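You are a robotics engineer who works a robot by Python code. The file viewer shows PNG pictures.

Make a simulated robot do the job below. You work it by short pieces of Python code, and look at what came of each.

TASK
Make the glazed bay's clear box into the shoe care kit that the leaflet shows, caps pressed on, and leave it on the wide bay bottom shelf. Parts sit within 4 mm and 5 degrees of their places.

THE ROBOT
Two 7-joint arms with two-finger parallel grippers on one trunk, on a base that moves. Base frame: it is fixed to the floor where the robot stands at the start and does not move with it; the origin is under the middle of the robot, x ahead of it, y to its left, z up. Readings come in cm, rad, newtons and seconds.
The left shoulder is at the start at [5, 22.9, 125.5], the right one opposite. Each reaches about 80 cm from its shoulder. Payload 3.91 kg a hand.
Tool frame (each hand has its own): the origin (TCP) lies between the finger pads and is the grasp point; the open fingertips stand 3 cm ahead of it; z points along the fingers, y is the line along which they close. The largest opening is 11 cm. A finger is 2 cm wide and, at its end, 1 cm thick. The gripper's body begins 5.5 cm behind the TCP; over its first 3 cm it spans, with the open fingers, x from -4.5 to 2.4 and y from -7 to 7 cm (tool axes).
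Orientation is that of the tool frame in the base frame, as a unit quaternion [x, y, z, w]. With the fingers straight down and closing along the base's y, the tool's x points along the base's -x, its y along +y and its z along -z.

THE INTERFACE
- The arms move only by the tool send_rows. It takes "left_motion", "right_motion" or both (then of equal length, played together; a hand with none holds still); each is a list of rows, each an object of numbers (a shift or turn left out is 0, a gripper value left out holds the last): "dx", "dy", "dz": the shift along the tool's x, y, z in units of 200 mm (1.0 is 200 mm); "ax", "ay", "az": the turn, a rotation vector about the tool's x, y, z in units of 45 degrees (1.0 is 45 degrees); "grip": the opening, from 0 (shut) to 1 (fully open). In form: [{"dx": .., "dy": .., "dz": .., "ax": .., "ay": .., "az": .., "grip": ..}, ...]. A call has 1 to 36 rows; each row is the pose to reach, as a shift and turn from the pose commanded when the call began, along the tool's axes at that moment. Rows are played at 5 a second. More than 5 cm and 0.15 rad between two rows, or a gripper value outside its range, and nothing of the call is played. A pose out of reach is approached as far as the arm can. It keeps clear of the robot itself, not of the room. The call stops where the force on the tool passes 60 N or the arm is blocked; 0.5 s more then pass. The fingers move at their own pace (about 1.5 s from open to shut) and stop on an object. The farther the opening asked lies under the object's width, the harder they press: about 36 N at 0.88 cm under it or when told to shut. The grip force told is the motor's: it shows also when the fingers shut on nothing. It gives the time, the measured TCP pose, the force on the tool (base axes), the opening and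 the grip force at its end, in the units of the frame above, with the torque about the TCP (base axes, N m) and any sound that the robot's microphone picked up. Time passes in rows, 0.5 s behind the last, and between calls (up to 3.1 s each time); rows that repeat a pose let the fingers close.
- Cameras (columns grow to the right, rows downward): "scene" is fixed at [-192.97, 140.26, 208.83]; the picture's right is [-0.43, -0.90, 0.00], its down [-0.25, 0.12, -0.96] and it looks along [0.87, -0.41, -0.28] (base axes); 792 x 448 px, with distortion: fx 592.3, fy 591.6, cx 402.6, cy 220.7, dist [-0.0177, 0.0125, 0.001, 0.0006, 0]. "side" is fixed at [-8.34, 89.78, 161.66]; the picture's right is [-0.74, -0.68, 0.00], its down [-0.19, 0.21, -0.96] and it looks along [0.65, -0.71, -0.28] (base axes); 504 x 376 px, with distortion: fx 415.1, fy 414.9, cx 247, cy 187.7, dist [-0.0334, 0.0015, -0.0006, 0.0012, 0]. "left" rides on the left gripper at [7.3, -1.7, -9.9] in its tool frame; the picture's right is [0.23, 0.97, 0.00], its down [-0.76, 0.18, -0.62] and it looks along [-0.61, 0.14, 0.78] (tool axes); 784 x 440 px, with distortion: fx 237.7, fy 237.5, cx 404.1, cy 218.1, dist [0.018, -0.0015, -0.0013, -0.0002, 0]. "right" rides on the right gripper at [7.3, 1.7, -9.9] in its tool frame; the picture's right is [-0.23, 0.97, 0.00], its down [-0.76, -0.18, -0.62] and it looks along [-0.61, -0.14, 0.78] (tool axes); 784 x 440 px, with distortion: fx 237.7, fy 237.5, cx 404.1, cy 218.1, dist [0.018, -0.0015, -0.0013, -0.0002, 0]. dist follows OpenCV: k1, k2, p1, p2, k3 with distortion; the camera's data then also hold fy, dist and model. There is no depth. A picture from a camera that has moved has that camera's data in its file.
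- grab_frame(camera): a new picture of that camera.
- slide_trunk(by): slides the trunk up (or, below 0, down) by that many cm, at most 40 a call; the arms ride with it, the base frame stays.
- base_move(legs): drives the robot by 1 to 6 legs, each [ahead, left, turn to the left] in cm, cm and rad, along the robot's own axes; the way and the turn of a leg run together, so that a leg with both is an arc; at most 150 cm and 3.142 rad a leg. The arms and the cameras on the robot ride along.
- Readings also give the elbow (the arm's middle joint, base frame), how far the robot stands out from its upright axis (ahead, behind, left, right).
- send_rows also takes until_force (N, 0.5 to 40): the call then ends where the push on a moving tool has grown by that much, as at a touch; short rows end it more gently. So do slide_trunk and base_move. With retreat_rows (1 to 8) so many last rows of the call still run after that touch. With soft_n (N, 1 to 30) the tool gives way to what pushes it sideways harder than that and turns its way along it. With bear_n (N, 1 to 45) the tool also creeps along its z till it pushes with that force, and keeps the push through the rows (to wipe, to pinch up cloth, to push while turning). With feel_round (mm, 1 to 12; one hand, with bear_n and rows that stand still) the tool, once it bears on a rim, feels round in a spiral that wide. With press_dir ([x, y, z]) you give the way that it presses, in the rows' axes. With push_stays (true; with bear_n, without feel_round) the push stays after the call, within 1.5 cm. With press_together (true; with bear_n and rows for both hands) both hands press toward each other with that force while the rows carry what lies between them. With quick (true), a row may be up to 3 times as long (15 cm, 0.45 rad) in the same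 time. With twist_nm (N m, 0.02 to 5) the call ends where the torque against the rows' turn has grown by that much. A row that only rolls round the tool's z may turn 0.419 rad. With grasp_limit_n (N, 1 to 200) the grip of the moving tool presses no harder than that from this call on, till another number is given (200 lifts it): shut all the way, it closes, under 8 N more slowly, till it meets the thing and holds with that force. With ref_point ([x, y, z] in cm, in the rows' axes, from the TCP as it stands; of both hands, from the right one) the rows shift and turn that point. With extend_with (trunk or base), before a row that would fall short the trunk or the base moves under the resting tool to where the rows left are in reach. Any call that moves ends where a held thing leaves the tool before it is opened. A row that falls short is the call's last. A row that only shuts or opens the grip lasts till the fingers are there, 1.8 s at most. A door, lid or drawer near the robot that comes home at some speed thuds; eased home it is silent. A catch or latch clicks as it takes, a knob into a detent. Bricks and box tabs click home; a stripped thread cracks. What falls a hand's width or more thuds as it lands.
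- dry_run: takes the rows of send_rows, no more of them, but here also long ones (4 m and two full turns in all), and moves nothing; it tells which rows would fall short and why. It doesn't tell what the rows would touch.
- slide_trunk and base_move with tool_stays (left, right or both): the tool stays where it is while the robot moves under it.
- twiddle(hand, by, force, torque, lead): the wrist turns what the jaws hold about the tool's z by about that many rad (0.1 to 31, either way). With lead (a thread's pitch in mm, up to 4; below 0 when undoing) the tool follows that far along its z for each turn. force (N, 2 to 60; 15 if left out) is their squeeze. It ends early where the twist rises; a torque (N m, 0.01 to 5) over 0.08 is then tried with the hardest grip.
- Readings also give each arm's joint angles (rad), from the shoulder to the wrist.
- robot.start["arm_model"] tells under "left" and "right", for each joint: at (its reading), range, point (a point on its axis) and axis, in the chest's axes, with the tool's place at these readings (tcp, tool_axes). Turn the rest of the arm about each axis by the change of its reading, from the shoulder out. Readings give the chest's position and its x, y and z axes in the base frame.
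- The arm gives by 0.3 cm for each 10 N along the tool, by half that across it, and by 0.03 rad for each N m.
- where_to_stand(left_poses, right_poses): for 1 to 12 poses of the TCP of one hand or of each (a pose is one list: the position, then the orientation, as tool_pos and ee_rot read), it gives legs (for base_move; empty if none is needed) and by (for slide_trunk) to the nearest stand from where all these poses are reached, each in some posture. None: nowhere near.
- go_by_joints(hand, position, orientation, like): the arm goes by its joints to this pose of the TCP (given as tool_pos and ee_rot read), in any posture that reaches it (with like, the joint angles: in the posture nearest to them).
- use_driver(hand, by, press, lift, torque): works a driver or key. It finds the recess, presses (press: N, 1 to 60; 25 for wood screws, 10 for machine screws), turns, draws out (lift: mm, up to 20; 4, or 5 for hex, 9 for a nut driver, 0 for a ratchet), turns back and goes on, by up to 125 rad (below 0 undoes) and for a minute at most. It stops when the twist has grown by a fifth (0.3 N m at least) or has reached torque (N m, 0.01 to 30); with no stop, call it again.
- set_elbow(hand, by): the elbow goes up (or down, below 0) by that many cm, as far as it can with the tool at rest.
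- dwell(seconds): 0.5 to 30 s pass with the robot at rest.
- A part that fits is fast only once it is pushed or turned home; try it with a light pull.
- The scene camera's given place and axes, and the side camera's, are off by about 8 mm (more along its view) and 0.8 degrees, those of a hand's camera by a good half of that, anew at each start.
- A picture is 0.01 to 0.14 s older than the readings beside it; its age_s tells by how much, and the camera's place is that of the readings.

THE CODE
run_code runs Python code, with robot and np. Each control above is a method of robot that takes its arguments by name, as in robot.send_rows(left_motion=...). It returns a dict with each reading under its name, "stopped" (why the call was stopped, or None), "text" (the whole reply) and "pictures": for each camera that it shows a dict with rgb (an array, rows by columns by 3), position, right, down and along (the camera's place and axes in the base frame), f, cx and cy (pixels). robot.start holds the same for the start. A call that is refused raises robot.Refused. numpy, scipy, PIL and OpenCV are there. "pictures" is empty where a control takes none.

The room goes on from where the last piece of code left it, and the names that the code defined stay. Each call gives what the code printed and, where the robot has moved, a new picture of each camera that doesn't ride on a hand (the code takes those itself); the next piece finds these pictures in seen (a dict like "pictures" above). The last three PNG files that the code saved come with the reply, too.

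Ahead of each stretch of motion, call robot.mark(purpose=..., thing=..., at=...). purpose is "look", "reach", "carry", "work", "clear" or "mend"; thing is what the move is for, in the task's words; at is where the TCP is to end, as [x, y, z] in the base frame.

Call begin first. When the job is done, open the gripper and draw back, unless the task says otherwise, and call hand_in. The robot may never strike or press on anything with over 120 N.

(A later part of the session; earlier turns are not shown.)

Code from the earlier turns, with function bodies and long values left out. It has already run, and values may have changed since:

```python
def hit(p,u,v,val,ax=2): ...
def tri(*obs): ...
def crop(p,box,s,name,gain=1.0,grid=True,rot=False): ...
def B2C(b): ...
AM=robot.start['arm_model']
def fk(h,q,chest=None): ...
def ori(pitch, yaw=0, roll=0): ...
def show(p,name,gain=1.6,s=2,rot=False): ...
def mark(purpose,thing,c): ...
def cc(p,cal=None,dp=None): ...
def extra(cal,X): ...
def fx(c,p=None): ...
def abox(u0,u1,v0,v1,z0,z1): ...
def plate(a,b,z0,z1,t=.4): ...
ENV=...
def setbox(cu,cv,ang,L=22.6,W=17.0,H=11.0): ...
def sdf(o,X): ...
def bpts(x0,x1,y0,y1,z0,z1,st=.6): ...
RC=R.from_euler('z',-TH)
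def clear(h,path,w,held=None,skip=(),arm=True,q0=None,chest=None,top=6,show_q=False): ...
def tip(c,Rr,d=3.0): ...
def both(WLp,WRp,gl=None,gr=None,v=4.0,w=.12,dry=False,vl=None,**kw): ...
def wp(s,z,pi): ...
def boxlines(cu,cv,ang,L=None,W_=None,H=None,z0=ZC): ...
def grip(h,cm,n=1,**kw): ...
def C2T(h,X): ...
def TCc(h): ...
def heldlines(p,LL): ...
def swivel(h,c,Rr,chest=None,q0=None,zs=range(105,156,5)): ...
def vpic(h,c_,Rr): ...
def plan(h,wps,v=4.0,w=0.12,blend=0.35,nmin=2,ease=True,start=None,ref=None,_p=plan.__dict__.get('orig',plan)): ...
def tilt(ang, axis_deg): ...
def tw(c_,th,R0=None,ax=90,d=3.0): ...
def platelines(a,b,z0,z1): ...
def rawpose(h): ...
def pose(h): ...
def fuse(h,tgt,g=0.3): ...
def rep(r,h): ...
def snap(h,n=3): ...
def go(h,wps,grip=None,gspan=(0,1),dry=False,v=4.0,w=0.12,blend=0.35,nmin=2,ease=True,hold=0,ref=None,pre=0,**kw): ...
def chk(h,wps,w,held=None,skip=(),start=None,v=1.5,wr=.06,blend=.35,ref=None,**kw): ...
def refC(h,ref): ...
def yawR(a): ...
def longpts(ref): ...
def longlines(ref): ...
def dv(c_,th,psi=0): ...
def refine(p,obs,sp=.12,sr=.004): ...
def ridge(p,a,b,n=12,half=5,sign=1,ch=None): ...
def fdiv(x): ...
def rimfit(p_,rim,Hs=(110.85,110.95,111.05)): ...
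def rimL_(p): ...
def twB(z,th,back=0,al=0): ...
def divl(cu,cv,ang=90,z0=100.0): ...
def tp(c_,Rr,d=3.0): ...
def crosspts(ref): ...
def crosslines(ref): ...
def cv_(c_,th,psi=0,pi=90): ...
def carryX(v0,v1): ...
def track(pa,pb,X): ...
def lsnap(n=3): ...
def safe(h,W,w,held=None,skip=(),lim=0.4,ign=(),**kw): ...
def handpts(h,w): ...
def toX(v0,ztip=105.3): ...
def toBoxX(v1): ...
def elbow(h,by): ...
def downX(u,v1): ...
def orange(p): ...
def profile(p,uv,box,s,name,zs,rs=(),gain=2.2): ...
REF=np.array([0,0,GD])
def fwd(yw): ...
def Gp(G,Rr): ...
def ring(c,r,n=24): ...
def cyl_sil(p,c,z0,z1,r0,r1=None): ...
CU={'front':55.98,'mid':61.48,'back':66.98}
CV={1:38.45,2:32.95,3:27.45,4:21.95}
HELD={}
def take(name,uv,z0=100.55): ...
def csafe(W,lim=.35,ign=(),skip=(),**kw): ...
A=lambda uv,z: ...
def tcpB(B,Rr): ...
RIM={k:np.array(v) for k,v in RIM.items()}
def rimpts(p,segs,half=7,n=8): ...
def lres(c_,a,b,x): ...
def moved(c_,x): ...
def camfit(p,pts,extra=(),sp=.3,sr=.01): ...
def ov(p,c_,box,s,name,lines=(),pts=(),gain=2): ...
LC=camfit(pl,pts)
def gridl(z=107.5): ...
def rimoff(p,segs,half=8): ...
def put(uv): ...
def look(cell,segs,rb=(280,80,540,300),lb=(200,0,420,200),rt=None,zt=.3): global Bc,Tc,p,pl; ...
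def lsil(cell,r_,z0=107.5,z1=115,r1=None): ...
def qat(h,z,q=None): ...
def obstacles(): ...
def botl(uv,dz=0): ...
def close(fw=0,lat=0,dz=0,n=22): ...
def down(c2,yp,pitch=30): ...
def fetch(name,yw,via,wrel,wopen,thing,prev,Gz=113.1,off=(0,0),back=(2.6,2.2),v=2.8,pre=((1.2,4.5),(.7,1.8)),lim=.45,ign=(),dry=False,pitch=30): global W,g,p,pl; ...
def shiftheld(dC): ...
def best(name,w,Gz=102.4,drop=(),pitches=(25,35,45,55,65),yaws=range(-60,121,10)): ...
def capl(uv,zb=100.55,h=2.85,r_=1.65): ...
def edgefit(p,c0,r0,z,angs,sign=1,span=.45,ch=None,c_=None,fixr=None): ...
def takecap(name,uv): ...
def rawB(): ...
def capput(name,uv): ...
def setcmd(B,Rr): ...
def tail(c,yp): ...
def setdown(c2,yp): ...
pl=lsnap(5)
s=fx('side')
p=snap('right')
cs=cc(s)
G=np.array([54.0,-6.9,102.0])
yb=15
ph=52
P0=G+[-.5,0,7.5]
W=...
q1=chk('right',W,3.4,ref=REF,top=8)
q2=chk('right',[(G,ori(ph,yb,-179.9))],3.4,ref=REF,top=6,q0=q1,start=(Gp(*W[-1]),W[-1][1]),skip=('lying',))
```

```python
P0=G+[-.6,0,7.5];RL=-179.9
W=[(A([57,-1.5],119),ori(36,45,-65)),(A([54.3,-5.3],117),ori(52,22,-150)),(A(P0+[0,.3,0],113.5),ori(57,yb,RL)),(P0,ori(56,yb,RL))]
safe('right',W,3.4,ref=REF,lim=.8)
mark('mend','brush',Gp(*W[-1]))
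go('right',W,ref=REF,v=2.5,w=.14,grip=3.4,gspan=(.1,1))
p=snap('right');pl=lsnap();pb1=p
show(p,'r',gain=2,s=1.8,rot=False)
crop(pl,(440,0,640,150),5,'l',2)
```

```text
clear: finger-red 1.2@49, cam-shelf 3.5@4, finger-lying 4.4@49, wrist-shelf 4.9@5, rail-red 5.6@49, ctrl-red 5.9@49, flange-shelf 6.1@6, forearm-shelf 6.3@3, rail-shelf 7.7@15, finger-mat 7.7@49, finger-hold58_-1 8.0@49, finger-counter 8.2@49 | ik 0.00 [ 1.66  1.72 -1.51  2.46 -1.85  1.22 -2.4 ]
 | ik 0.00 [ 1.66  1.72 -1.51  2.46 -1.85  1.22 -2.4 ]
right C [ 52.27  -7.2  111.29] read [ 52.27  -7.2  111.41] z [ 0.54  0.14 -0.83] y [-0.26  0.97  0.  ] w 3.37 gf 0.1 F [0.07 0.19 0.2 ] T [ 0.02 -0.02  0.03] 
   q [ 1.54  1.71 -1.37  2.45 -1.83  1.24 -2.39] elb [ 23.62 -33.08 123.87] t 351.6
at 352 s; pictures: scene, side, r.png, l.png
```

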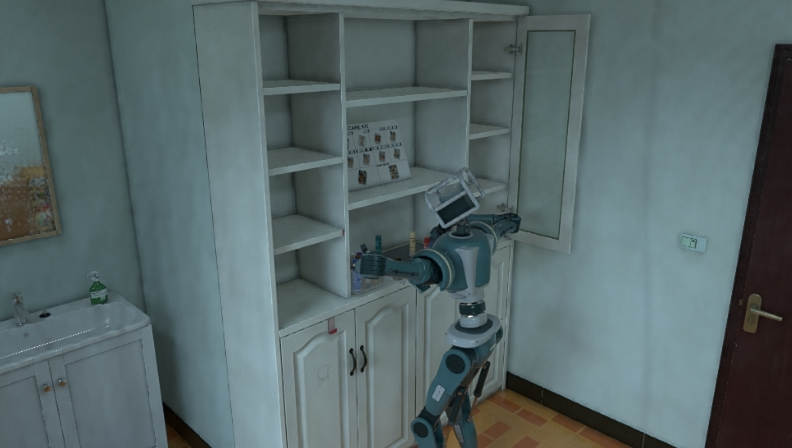

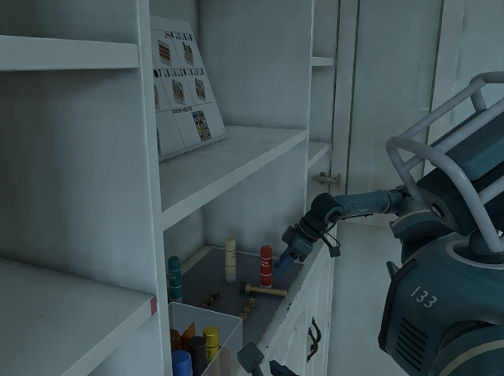

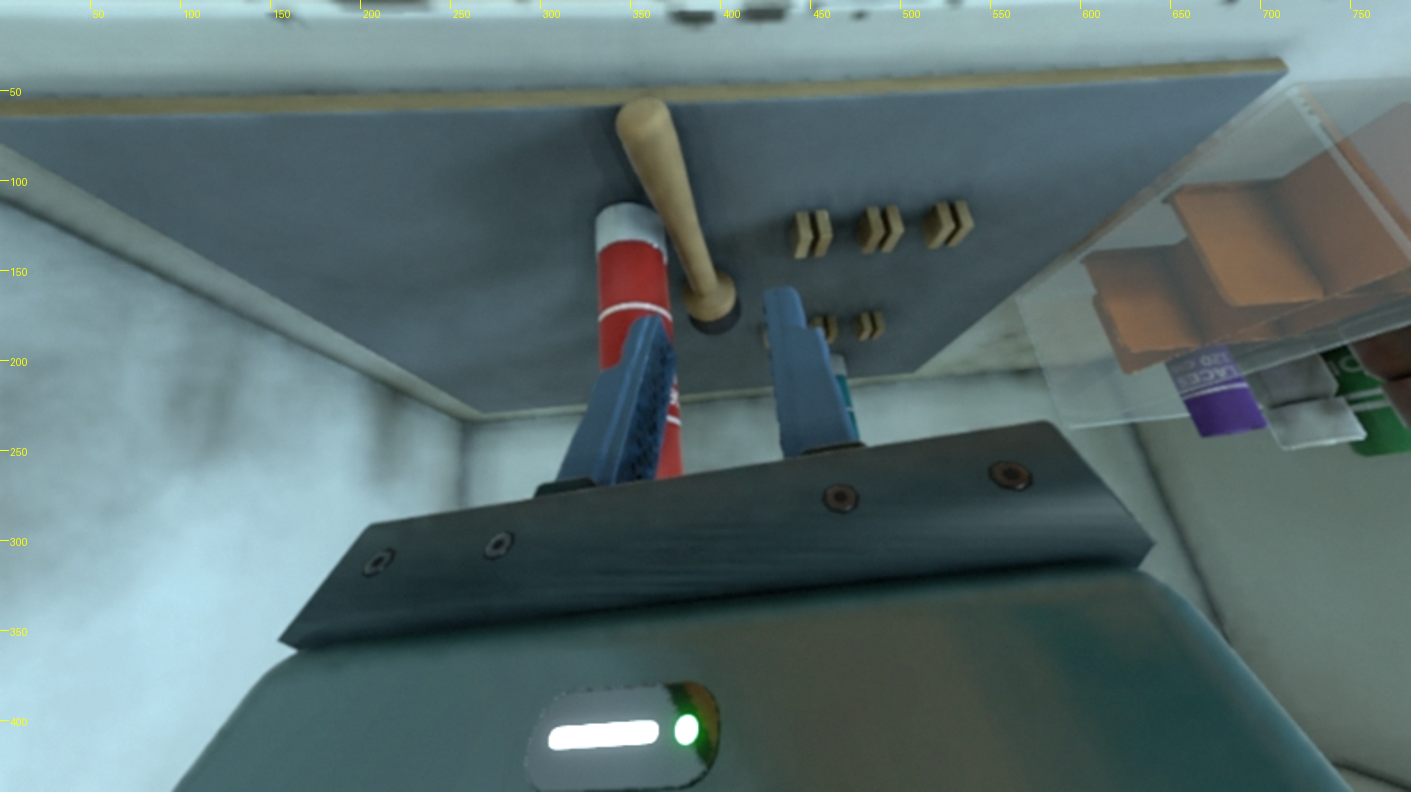

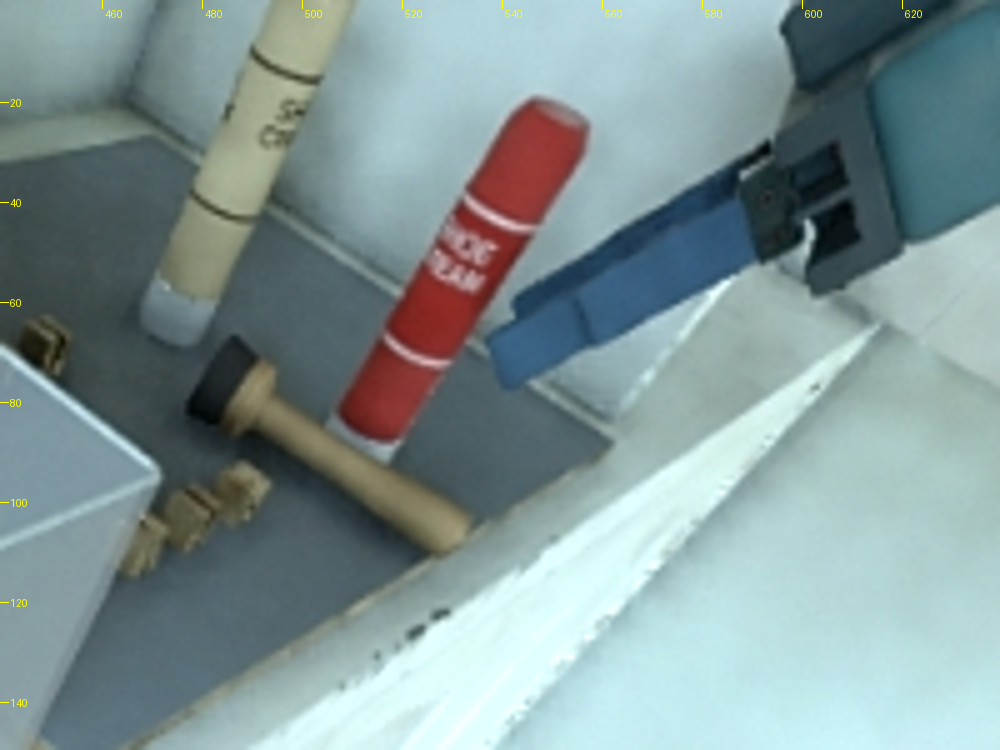

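```python
cp=cc(p);crop(p,(320,40,430,200),7,'r',2)
print('red base',hit(cp,350.5,121,101.0),'mat edge top',hit(cp,250,59.5,100.95),hit(cp,450,51.5,100.95),'mat edge bottom',hit(cp,250,51,100.2),hit(cp,450,43.5,100.2))
print('end',tri((cp,356,65),(cs,286.3,292.8)),tri((cp,356,65),(LC,531,106.7)),hit(cp,356,65,101.8))
print('head',tri((cp,396,172),(cs,239.6,286.5)),tri((cp,396,172),(LC,481.7,75)),hit(cp,396,172,102.5))
for a,b in(((358,1),(0,0)),): pass
```

```text
red base [ 57.22  -9.78 101.  ] mat edge top [ 51.81 -14.81 100.95] [ 51.61  -2.67 100.95] mat edge bottom [ 51.86 -14.88 100.2 ] [ 51.65  -2.52 100.2 ]
end (array([ 51.48,  -8.62, 101.79]), array([0.12, 0.12])) (array([ 51.99,  -8.67, 101.65]), array([0.19, 0.19])) [ 51.63  -8.64 101.8 ]
head (array([ 64.  ,  -5.92, 102.28]), array([0.02, 0.02])) (array([ 64.16,  -5.91, 102.28]), array([0.09, 0.09])) [ 63.59  -5.95 102.5 ]
at 352 s; pictures: r.png
```

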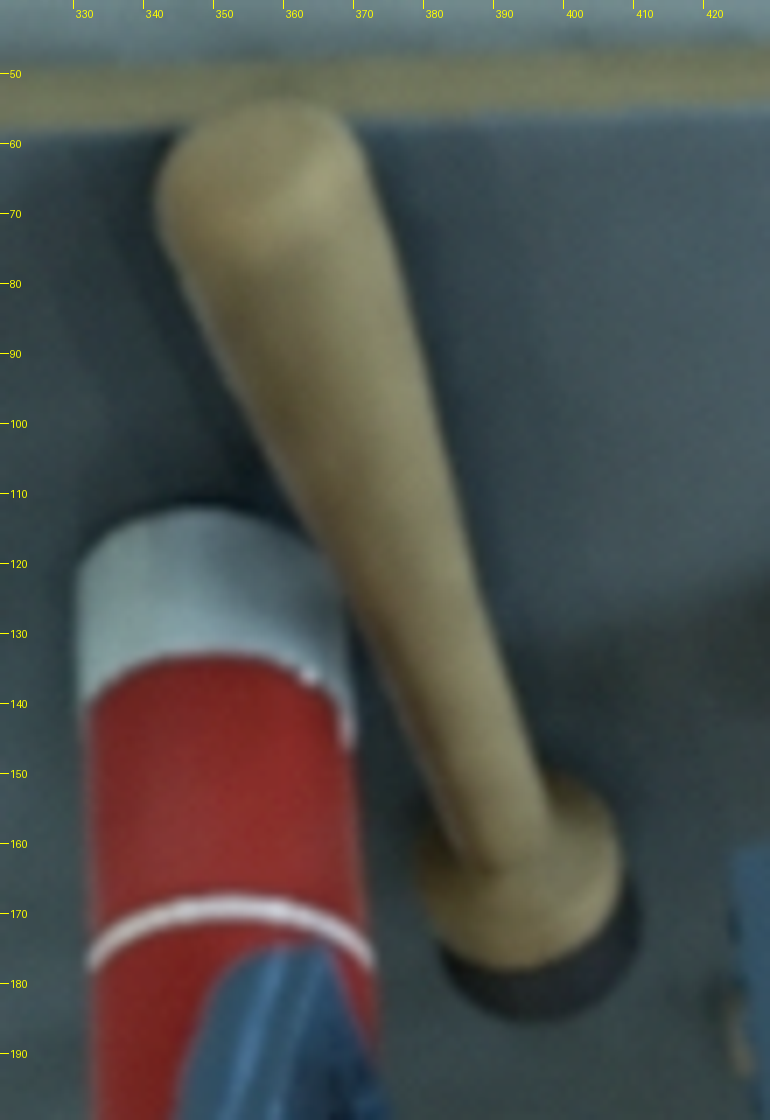

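```python
E=np.array([51.65,-8.63]);yb=12.5;ph=50;LOW=np.array([1.,0,3.])
K=E+1.8*fwd(yb)[:2]+.08*fwd(yb+90)[:2]
W=[(A(K+[-.2,.1],105.5),ori(53,yb,RL)),(A(K,101.7),ori(ph,yb,RL))]
safe('right',W,3.4,ref=LOW,lim=.6,skip=('lying',))
go('right',W,ref=LOW,v=1.6,dry=True)
mark('mend','brush',A(K,100.85)-(RC*W[-1][1]).apply(LOW))
go('right',W,ref=LOW,v=1.6)
p=snap('right');pl=lsnap();cp=cc(p);print(refC('right',LOW))
def tube3(a,b,r0,r1,c_):
    a=np.array(a,float);b=np.array(b,float);d=(b-a)/np.linalg.norm(b-a);n=np.cross(d,a-c_['position']);n/=np.linalg.norm(n);m=np.cross(d,n);t=np.linspace(0,2*np.pi,25)[:,None]
    return [np.array([a+sg*n*r0,b+sg*n*r1]) for sg in(1,-1)]+[a+r0*(n*np.cos(t)+m*np.sin(t))]
E3=np.array([51.65,-8.63,101.75]);H3=np.array([63.9,-5.92,102.35]);d3=(H3-E3)/np.linalg.norm(H3-E3)
ov(p,cp,(310,110,490,270),6,'r',lines=tube3(E3+.3*d3,E3+9.5*d3,.92,.62,cp)+tube3(H3,H3-2*d3,1.55,1.55,cp))
crop(pl,(470,40,610,150),7,'l',2)
```

```text
clear: finger-red 1.1@6, finger-mat 1.2@6, finger-counter 1.7@6, ctrl-red 4.0@3, finger-hold58_-1 4.1@6, rail-red 5.2@2, finger-hold58_2 7.2@6, rail-counter 7.4@6, rail-mat 7.8@6, flange-red 8.3@4, ctrl-mat 10.2@6, finger-hold58_6 10.6@6 | ik 0.30 [ 1.16  1.8  -1.39  2.48 -2.26  0.87 -2.18]
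 | ik 0.30 [ 1.16  1.8  -1.39  2.48 -2.26  0.87 -2.18]
6 every row is in reach
right C [ 52.24  -8.39 104.62] read [ 52.21  -8.34 104.56] z [ 0.63  0.14 -0.77] y [-0.21  0.98 -0.  ] w 3.37 gf 0.0 F [-0.2 -1.1 -1.1] T [0.   0.01 0.  ] 
   q [ 1.37  1.8  -1.59  2.5  -2.26  0.93 -2.21] elb [ 20.94 -33.34 124.53] t 353.2
[ 53.37  -8.15 101.67]
at 353 s; pictures: scene, side, r.png, l.png
```

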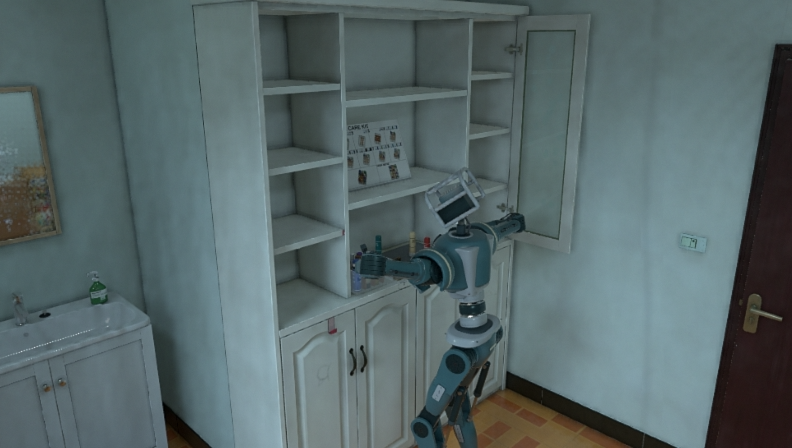

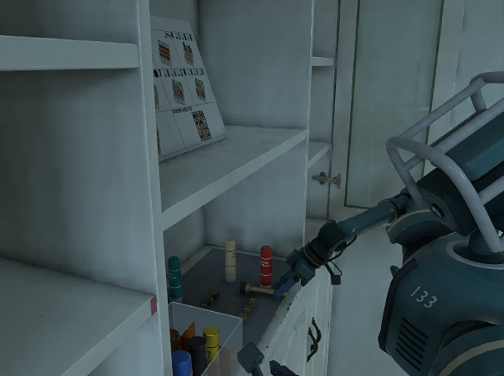

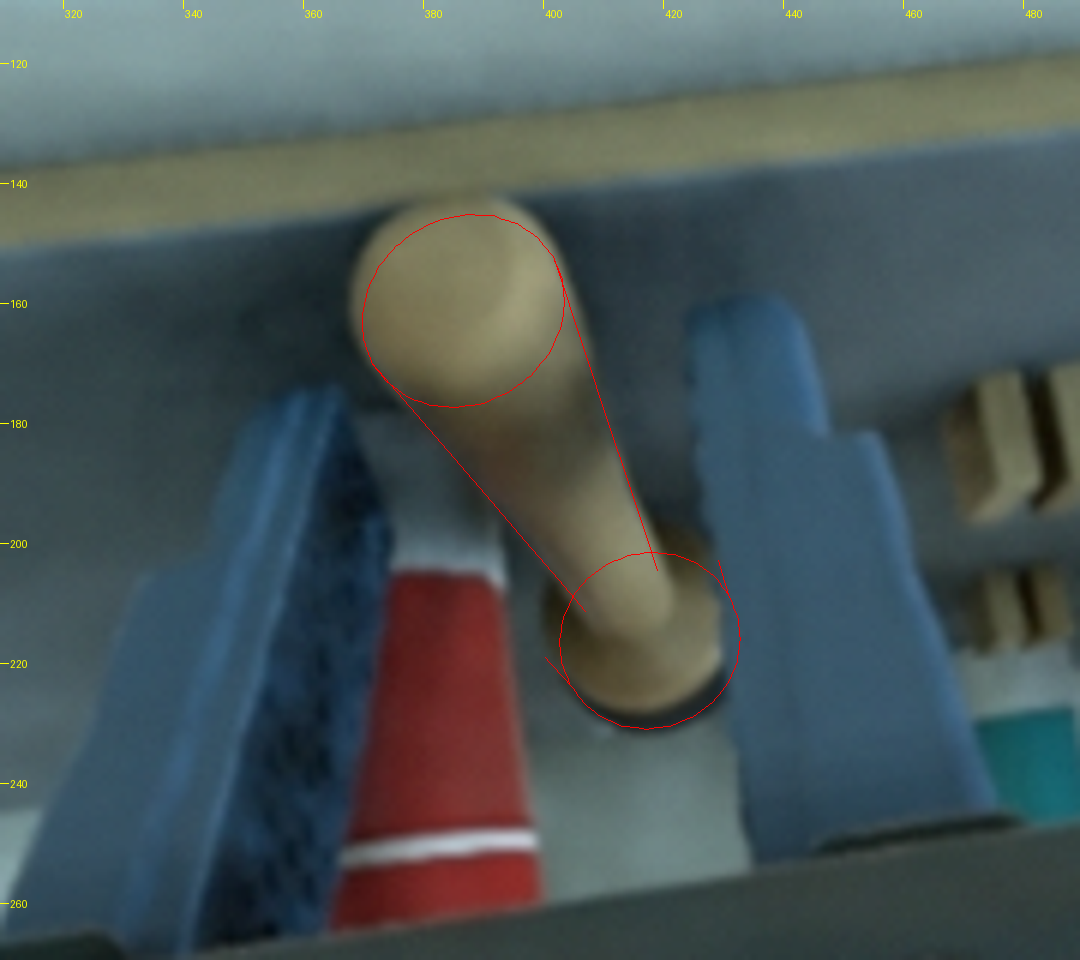

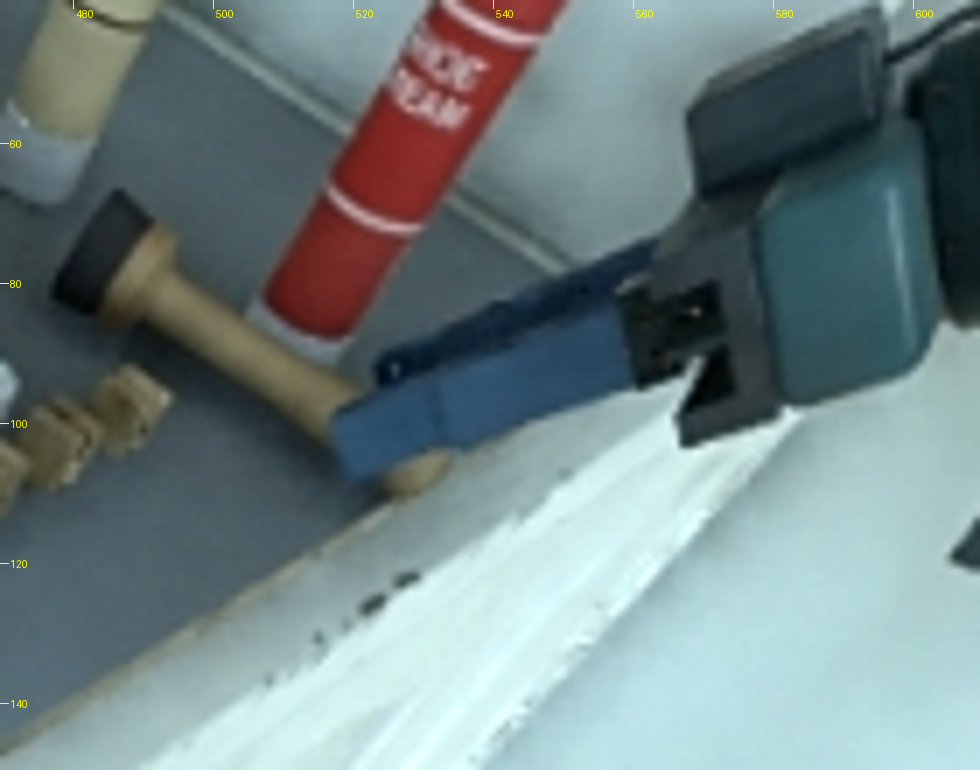

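```python
K2=K-.04*fwd(yb+90)[:2]
r=go('right',[(A(K2,100.2),ori(ph,yb,RL))],ref=LOW,v=.25,ease=False,until_force=3)
print(refC('right',LOW))
grip('right',0,grasp_limit_n=200)
p=snap('right');pl=lsnap();cp=cc(p);pb2=p
ov(p,cp,(310,110,490,270),6,'r',lines=tube3(E3+.3*d3,E3+9.5*d3,.92,.62,cp)+tube3(H3,H3-2*d3,1.55,1.55,cp))
crop(pl,(470,40,610,150),7,'l',2)
```

```text
right C [ 52.24  -8.42 103.75] read [ 52.22  -8.4  103.75] z [ 0.63  0.14 -0.77] y [-0.22  0.98 -0.  ] w 3.37 gf 0.1 F [ 0.28  0.75 -0.1 ] T [-0.01  0.   -0.02] 
   q [ 1.35  1.79 -1.61  2.49 -2.3   0.9  -2.19] elb [ 21.06 -33.39 124.52] t 354.9
  >> stopped in row 6 (right hand): the force on the tool changed by as much as was asked; the commanded pose now lies on the row's line, as far along as the tool got
[ 53.37  -8.17 100.81]
right C [ 52.24  -8.42 103.75] read [ 52.22  -8.4  103.75] z [ 0.63  0.14 -0.77] y [-0.22  0.98 -0.  ] w 1.7 gf 35.9 F [0.9  0.41 0.1 ] T [-0.01  0.   -0.01] 
   q [ 1.35  1.79 -1.61  2.49 -2.3   0.9  -2.19] elb [ 21.06 -33.39 124.52] t 355.6
at 356 s; pictures: scene, side, r.png, l.png
```

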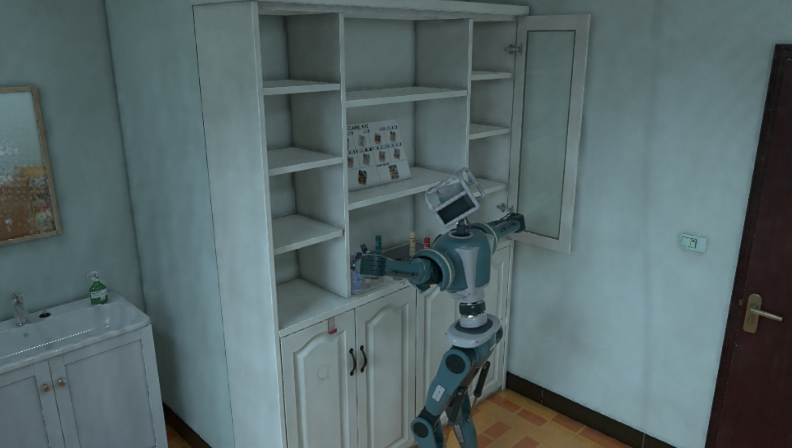

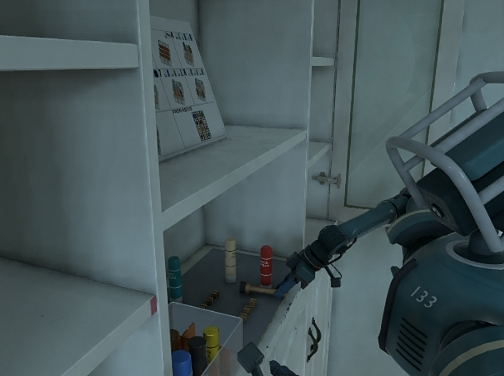

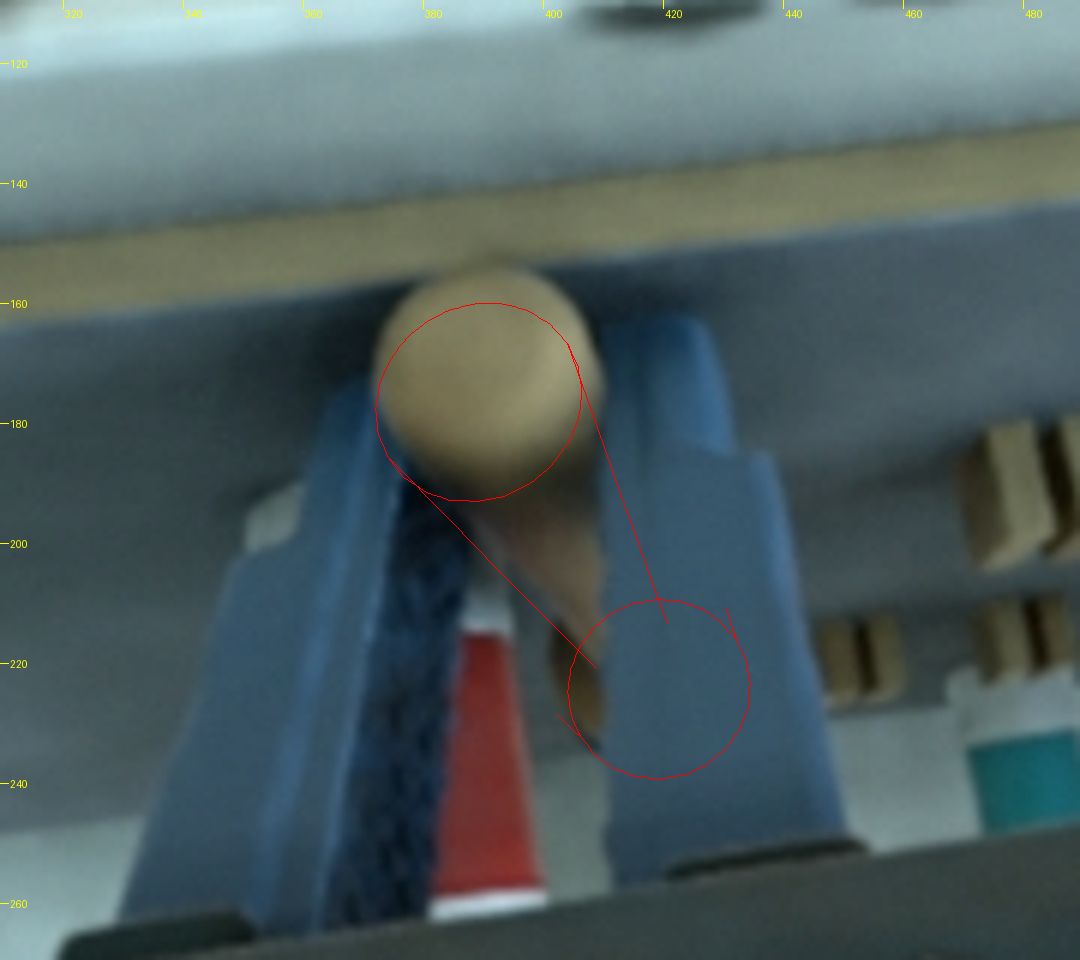

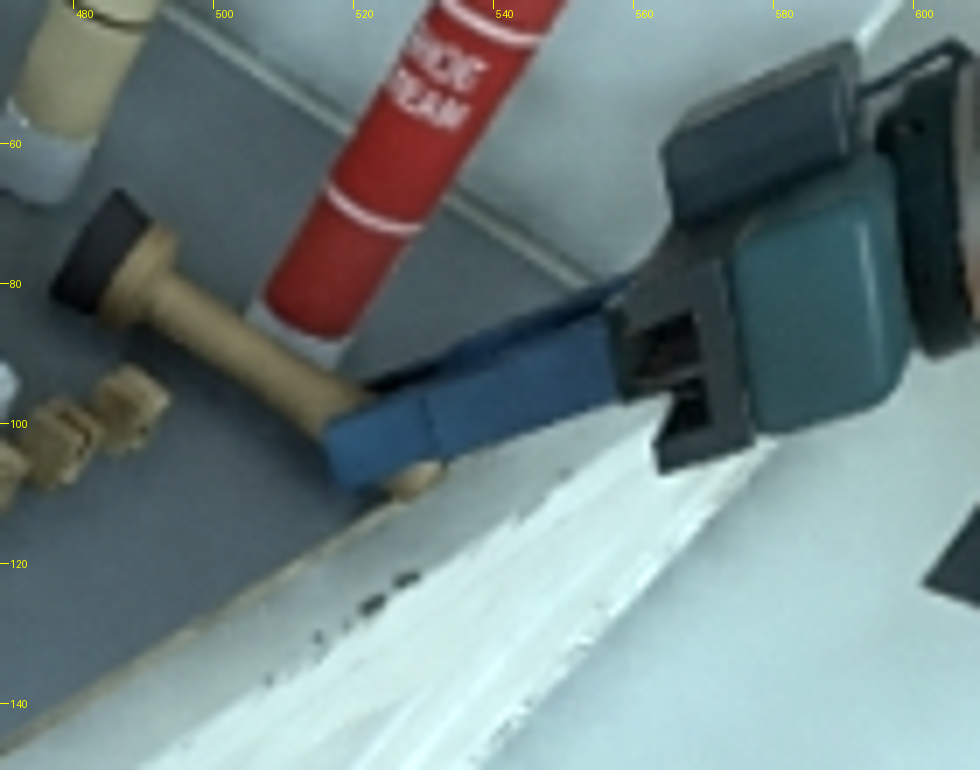

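```python
del ENV['lying']
def setbrush(Et,Bt):
    d=(Bt-Et)/np.linalg.norm(Bt-Et);L=np.linalg.norm(Bt-Et);n=np.cross(d,[0,1,0]);n/=np.linalg.norm(n);m=np.cross(d,n);t=np.linspace(0,2*np.pi,16)[:,None]
    pts=np.concatenate([Et+d*s_+r_*(n*np.cos(t)+m*np.sin(t)) for s_,r_ in[(0,.8),(1,.92),(3,.92),(5,.85),(7,.72),(9,.62),(L-2.8,1.6),(L-1.4,1.6),(L,1.65)]])
    HELD.update(name='brush2',pts=pts,B=Bt,T=Et,L=L,r=1.7);print('in hand: end',Et,'face',Bt,'theta %.1f'%np.degrees(np.arctan2(d[2],-d[0])),'side %.1f'%np.degrees(d[1]))
setbrush(C2T('right',E3+[0,.1,-.22]),C2T('right',H3+[0,.05,-.15]))
k0=refC('right',LOW)
W=[(k0+[0,.15,1.0],ori(50.5,13.5,RL)),(k0+[.2,.9,3.2],ori(53,17,RL))]
chk('right',W,1.7,held=HELD['pts'],ref=LOW)
go('right',W,ref=LOW,v=.9,hold=1)
p=snap('right');pl=lsnap();cp=cc(p)
Ec,Bc=refC('right',HELD['T']),refC('right',HELD['B']);d3=(Bc-Ec)/np.linalg.norm(Bc-Ec)
ov(p,cp,(310,110,490,270),6,'r',lines=tube3(Ec+.3*d3,Ec+9.5*d3,.92,.62,cp)+tube3(Bc,Bc-2*d3,1.55,1.55,cp))
crop(pl,(460,30,600,140),7,'l',2)
```

```text
in hand: end [1.89 0.02 1.32] face [-8.16 -0.02  8.85] theta 36.8 side -0.2
  clear: held-mat 0.6@0, held-red 0.7@0, finger-mat 1.0@0, held-counter 1.1@0, finger-red 1.2@1, finger-counter 1.5@0 | ik 0.14 [ 1.37  1.77 -1.45  2.46 -2.03  0.99 -2.38]
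right C [ 52.59  -7.59 106.99] read [ 52.54  -7.63 106.94] z [ 0.58  0.18 -0.8 ] y [-0.29  0.96  0.  ] w 1.7 gf 35.9 F [-0.53  1.16 -0.6 ] T [ 0.02  0.02 -0.03] 
   q [ 1.4   1.78 -1.47  2.47 -2.03  0.99 -2.38] elb [ 21.18 -33.29 124.41] t 357.1
at 357 s; pictures: scene, side, r.png, l.png
```

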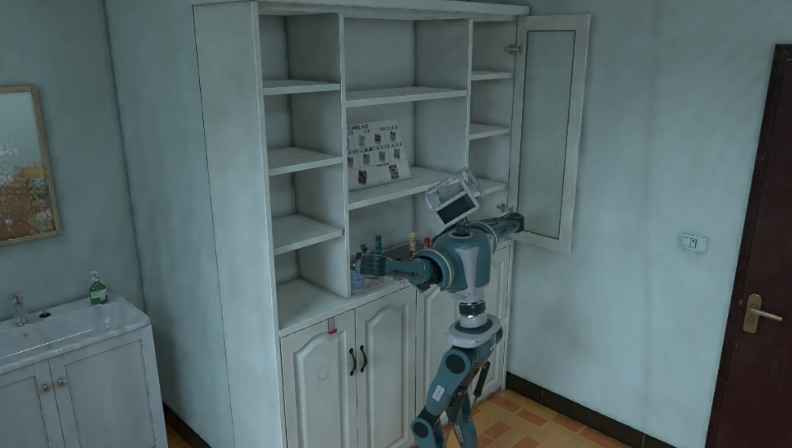

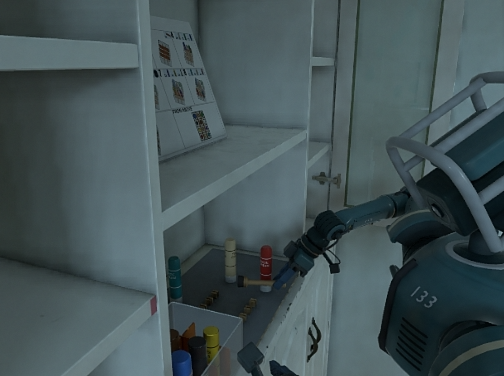

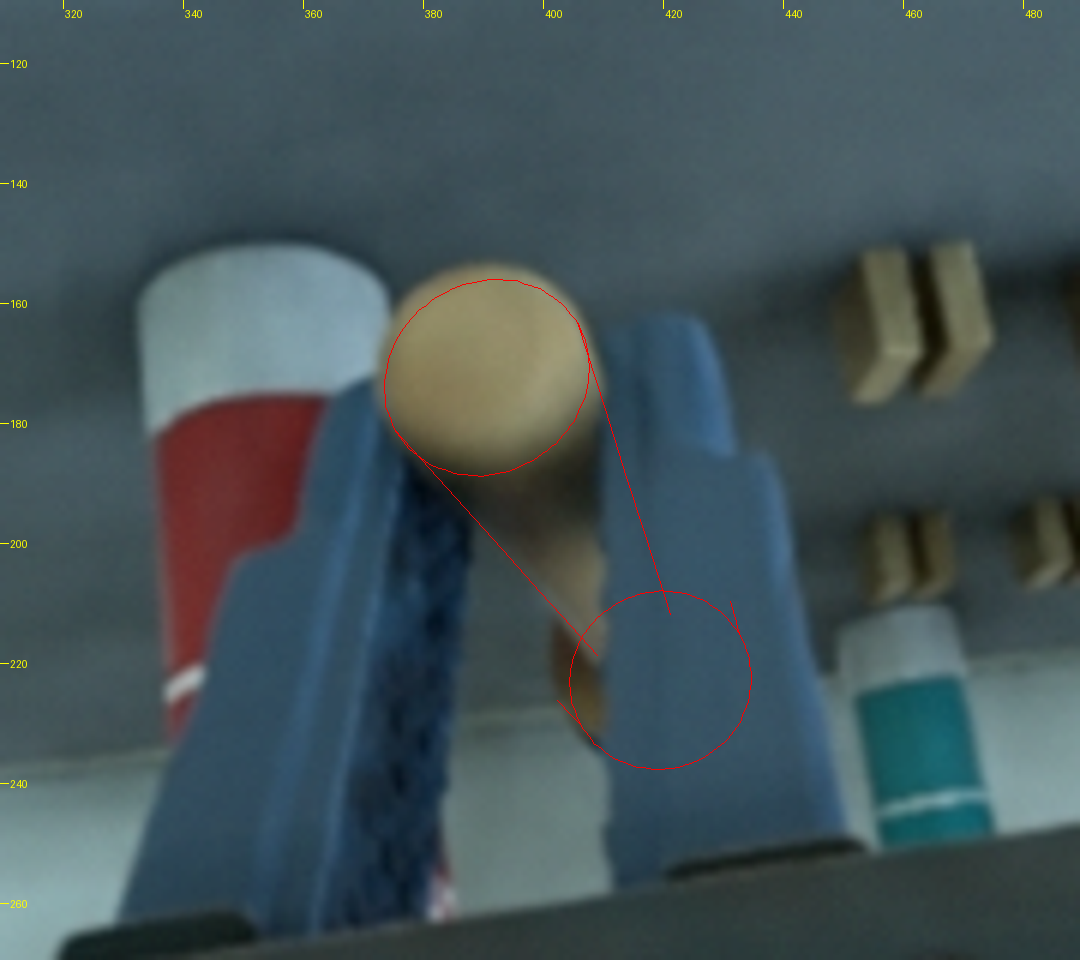

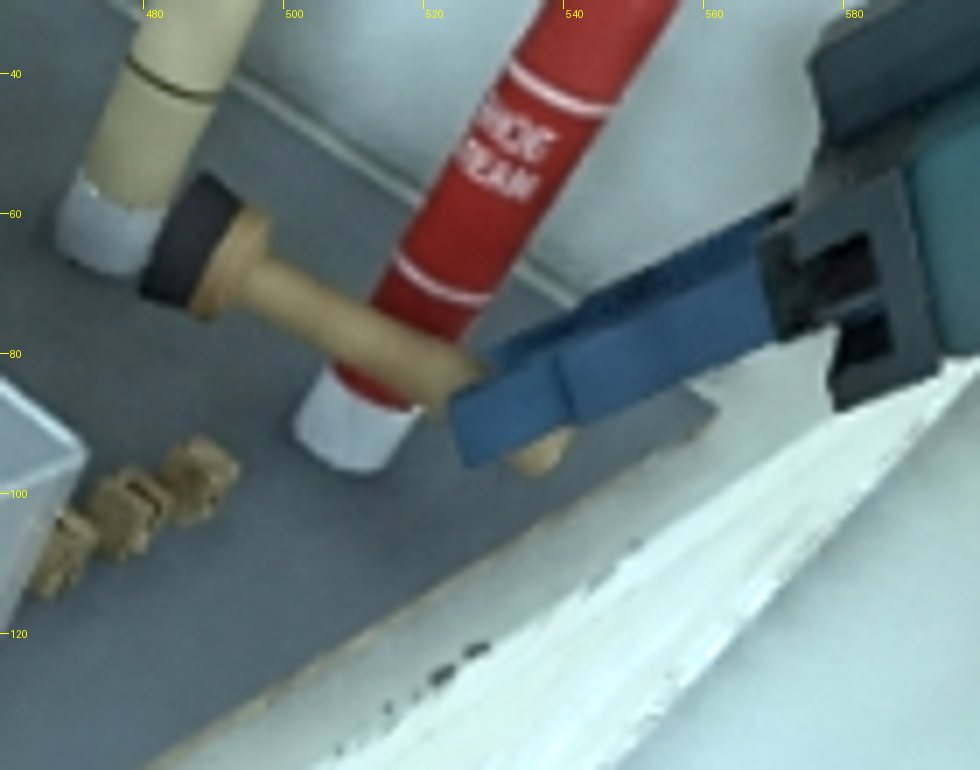

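```python
pt=36.8
W=[(A([55.3,-4],109.5),ori(56,25,-176)),(A([58,1],115),ori(50,37,-120)),(A([60,6],118),ori(42,55,-55)),(A([60.8,10.5],118.8),ori(pt,70,0))]
safe('right',W,1.7,held=HELD['pts'],ref=LOW,lim=1.0)
go('right',W,ref=LOW,v=2.0,w=.13,dry=True)
mark('mend','brush',W[-1][0]-(RC*W[-1][1]).apply(LOW))
go('right',W,ref=LOW,v=2.0,w=.13)
p=snap('right');pl=lsnap();cp=cc(p);s=fx('side');cs=cc(s)
Ec,Bc=refC('right',HELD['T']),refC('right',HELD['B']);d3=(Bc-Ec)/np.linalg.norm(Bc-Ec);print(Ec,Bc)
def bl(c_): return tube3(Ec+.3*d3,Ec+9.5*d3,.92,.62,c_)+tube3(Bc,Bc-2*d3,1.55,1.55,c_)
ov(p,cp,(310,110,490,270),5,'r',lines=bl(cp))
ov(pl,LC,(420,0,540,110),8,'l',lines=bl(LC))
ov(s,cs,(190,230,280,330),9,'s',lines=bl(cs))
```

```text
clear: finger-red 1.3@0, held-red 1.8@0, ctrl-red 3.2@0, wrist-shelf 3.2@39, held-mat 3.3@0, rail-red 3.3@2, held-hold58_-1 3.3@0, held-counter 3.8@0, finger-mat 4.1@0, cam-shelf 4.2@44, forearm-shelf 4.4@41, finger-counter 4.6@0 | ik 0.00 [ 1.54  1.29 -1.27  2.   -1.18  0.93 -0.35]
 | ik 0.00 [ 1.54  1.29 -1.27  2.   -1.18  0.93 -0.35]
25 every row is in reach
right C [ 59.74   7.69 119.81] read [ 59.66   7.72 119.85] z [ 0.28  0.75 -0.6 ] y [ 0.94 -0.34  0.  ] w 1.7 gf 35.9 F [ 1.01 -0.16 -0.1 ] T [0.01 0.02 0.  ] 
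   q [ 1.46  1.29 -1.2   2.01 -1.21  0.93 -0.34] elb [ 35.39 -28.84 123.7 ] t 362.4
[ 60.51   9.74 120.54] [ 60.49   9.76 107.98]
at 362 s; pictures: scene, side, r.png, l.png, s.png
```

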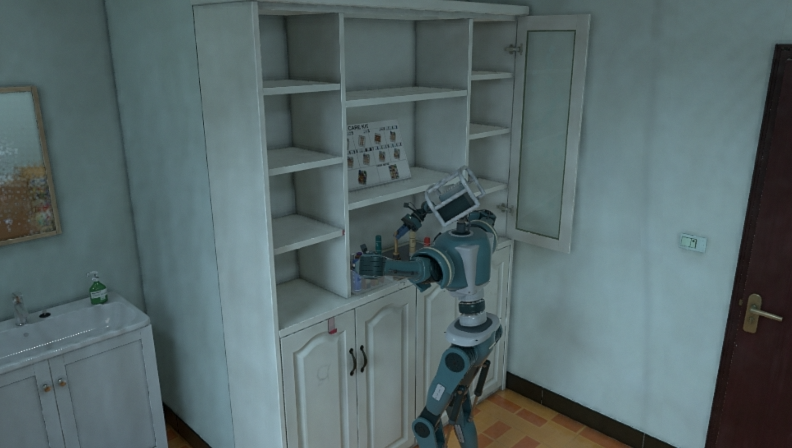

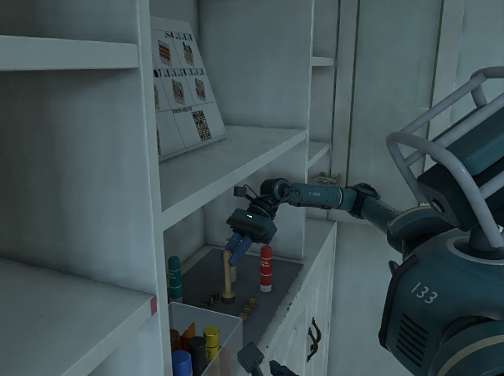

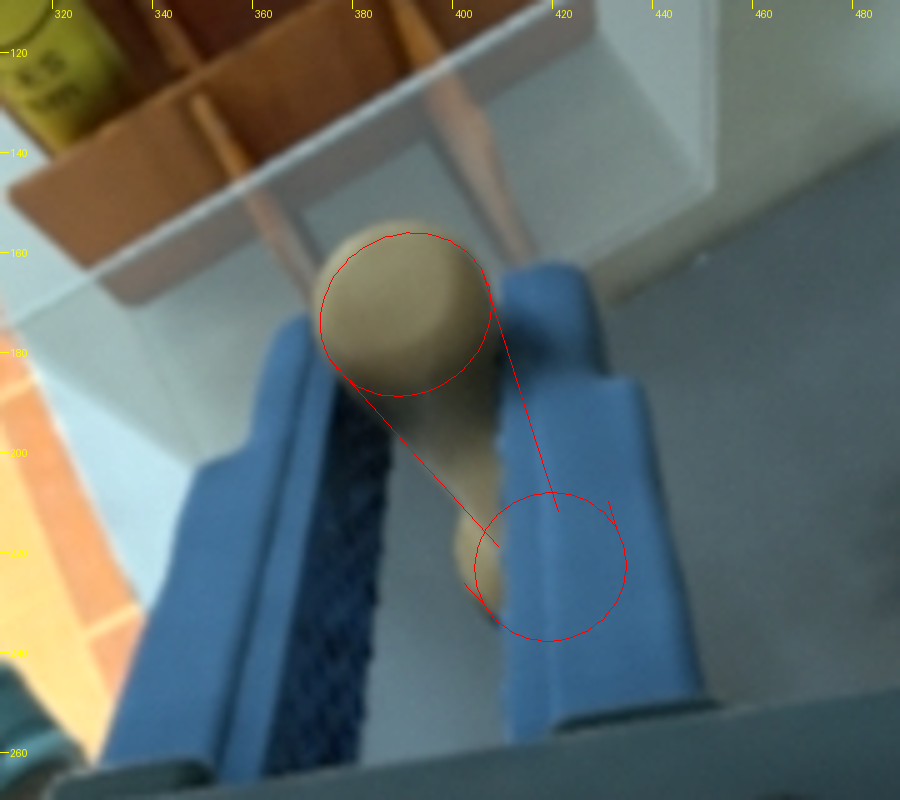

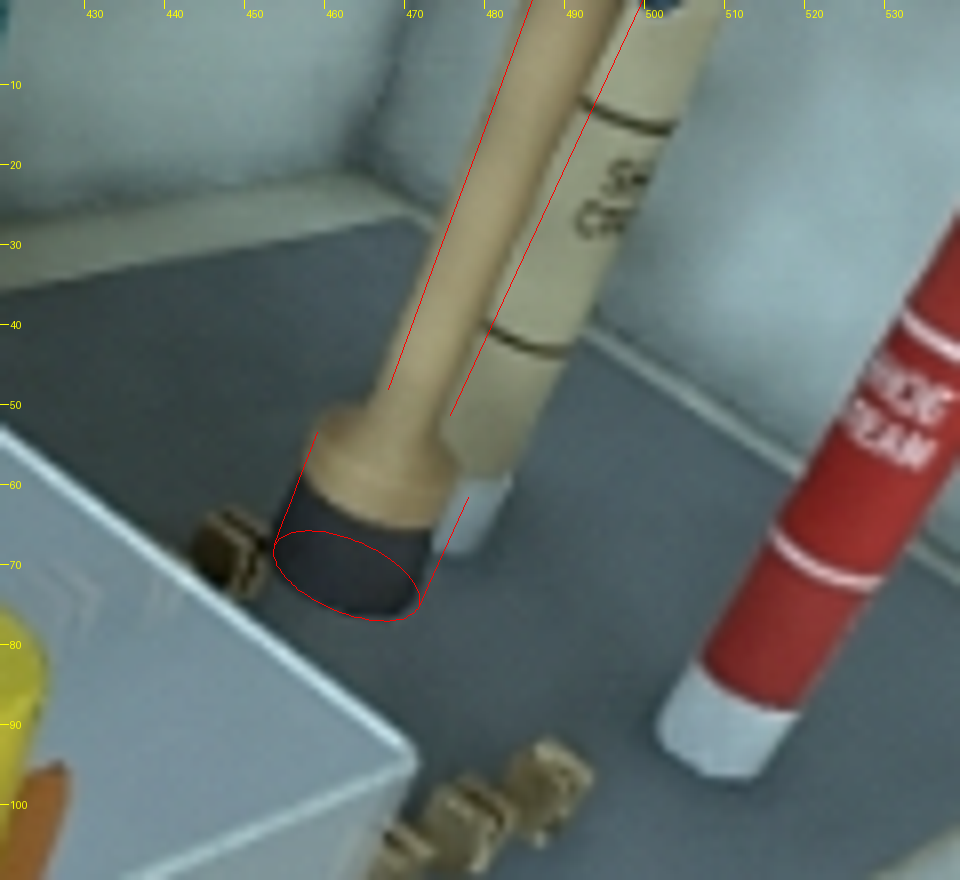

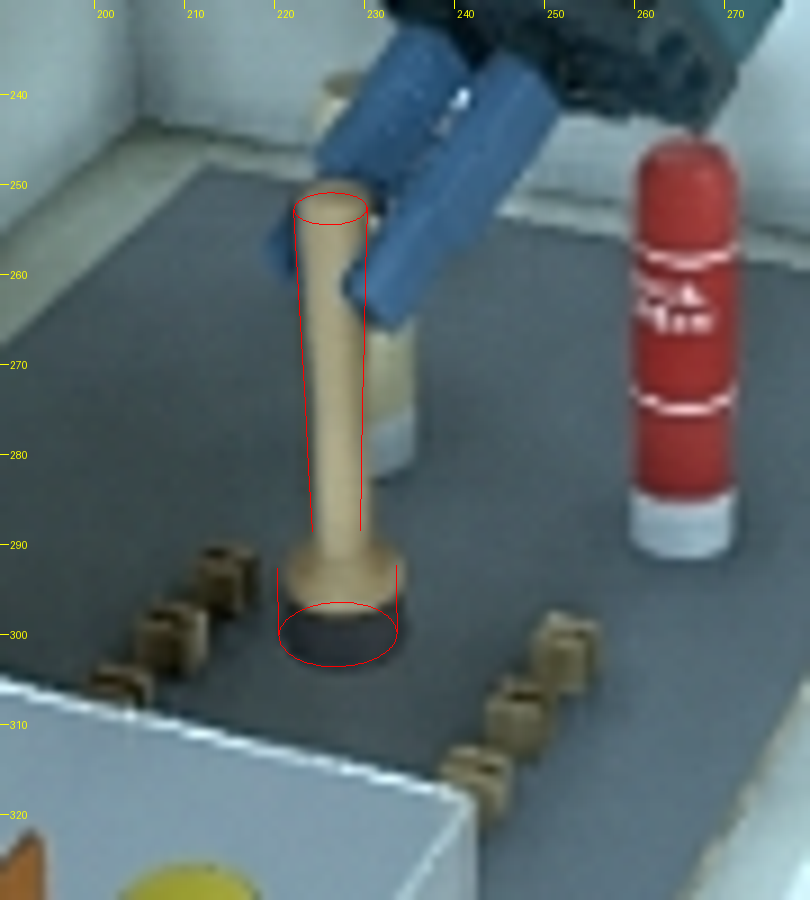

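```python
shiftheld(.05*fwd(70)+.03*fwd(160))
cell=np.array([CU['mid'],CV[3]]);c=cell+[0,.25];yp=74
W=[(A([61,13.5],112.5),ori(28,72)),(A([61.4,21.3],112.5),ori(27,yp)),(A([61.5,25.8],111.3),ori(32,yp)),(A(c+[0,-.15],109.4),ori(pt-.4,yp)),(A(c,106),ori(pt,yp)),(A(c,101.2),ori(pt,yp))]
csafe(W+[(A(c,100.45),ori(pt,yp))],lim=.5)
mark('carry','brush',tcpB(A(c,100.45),ori(pt,yp)))
go('right',W,ref=HELD['B'],v=2.0,w=.08)
p=snap('right');pl=lsnap();Bc=refC('right',HELD['B']);Tc=refC('right',HELD['T']);print(Bc,Tc)
pts=rimoff(p,[('back',.2,.35)])
ov(p,cc(p),(260,60,560,300),4,'r',lines=[ring(Tc-[0,0,.3],.92),ring(Bc+[0,0,2.4],1.55)]+gridl()+list(RIM.values()),pts=pts)
ov(pl,LC,(300,0,480,160),5,'l',lines=lsil(cell,.62,104.5,113.3,.92)+list(RIM.values()))
```

```text
clear: held-counter 0.4@21, held-X2 0.7@18, held-LA 0.8@16, held-LB 1.1@16, held-X3 1.1@15, cam-shelf 1.2@5, ctrl-box1 1.2@21, held-box1 1.3@9, finger-yellow 1.5@21, held-brown 1.8@18, held-capB 1.9@18, finger-purple 2.0@19 | ik 0.00 [ 1.45  0.78 -1.44  1.86 -1.63  0.71 -0.01]
 | ik 0.00 [ 1.45  0.78 -1.44  1.86 -1.63  0.71 -0.01]
right C [ 61.    25.51 113.01] read [ 61.23  25.48 112.97] z [ 0.22  0.77 -0.6 ] y [ 0.96 -0.28  0.  ] w 1.7 gf 35.9 F [ 0.18 -0.39 -0.1 ] T [ 0.    0.04 -0.01] 
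   q [ 1.46  0.78 -1.42  1.85 -1.62  0.73 -0.01] elb [ 46.36 -17.29 121.6 ] t 366.2
[ 61.59  27.69 101.18] [ 61.61  27.67 113.74]
rim offsets {'back': (-0.11, 0.01)}
at 366 s; pictures: scene, side, r.png, l.png
```

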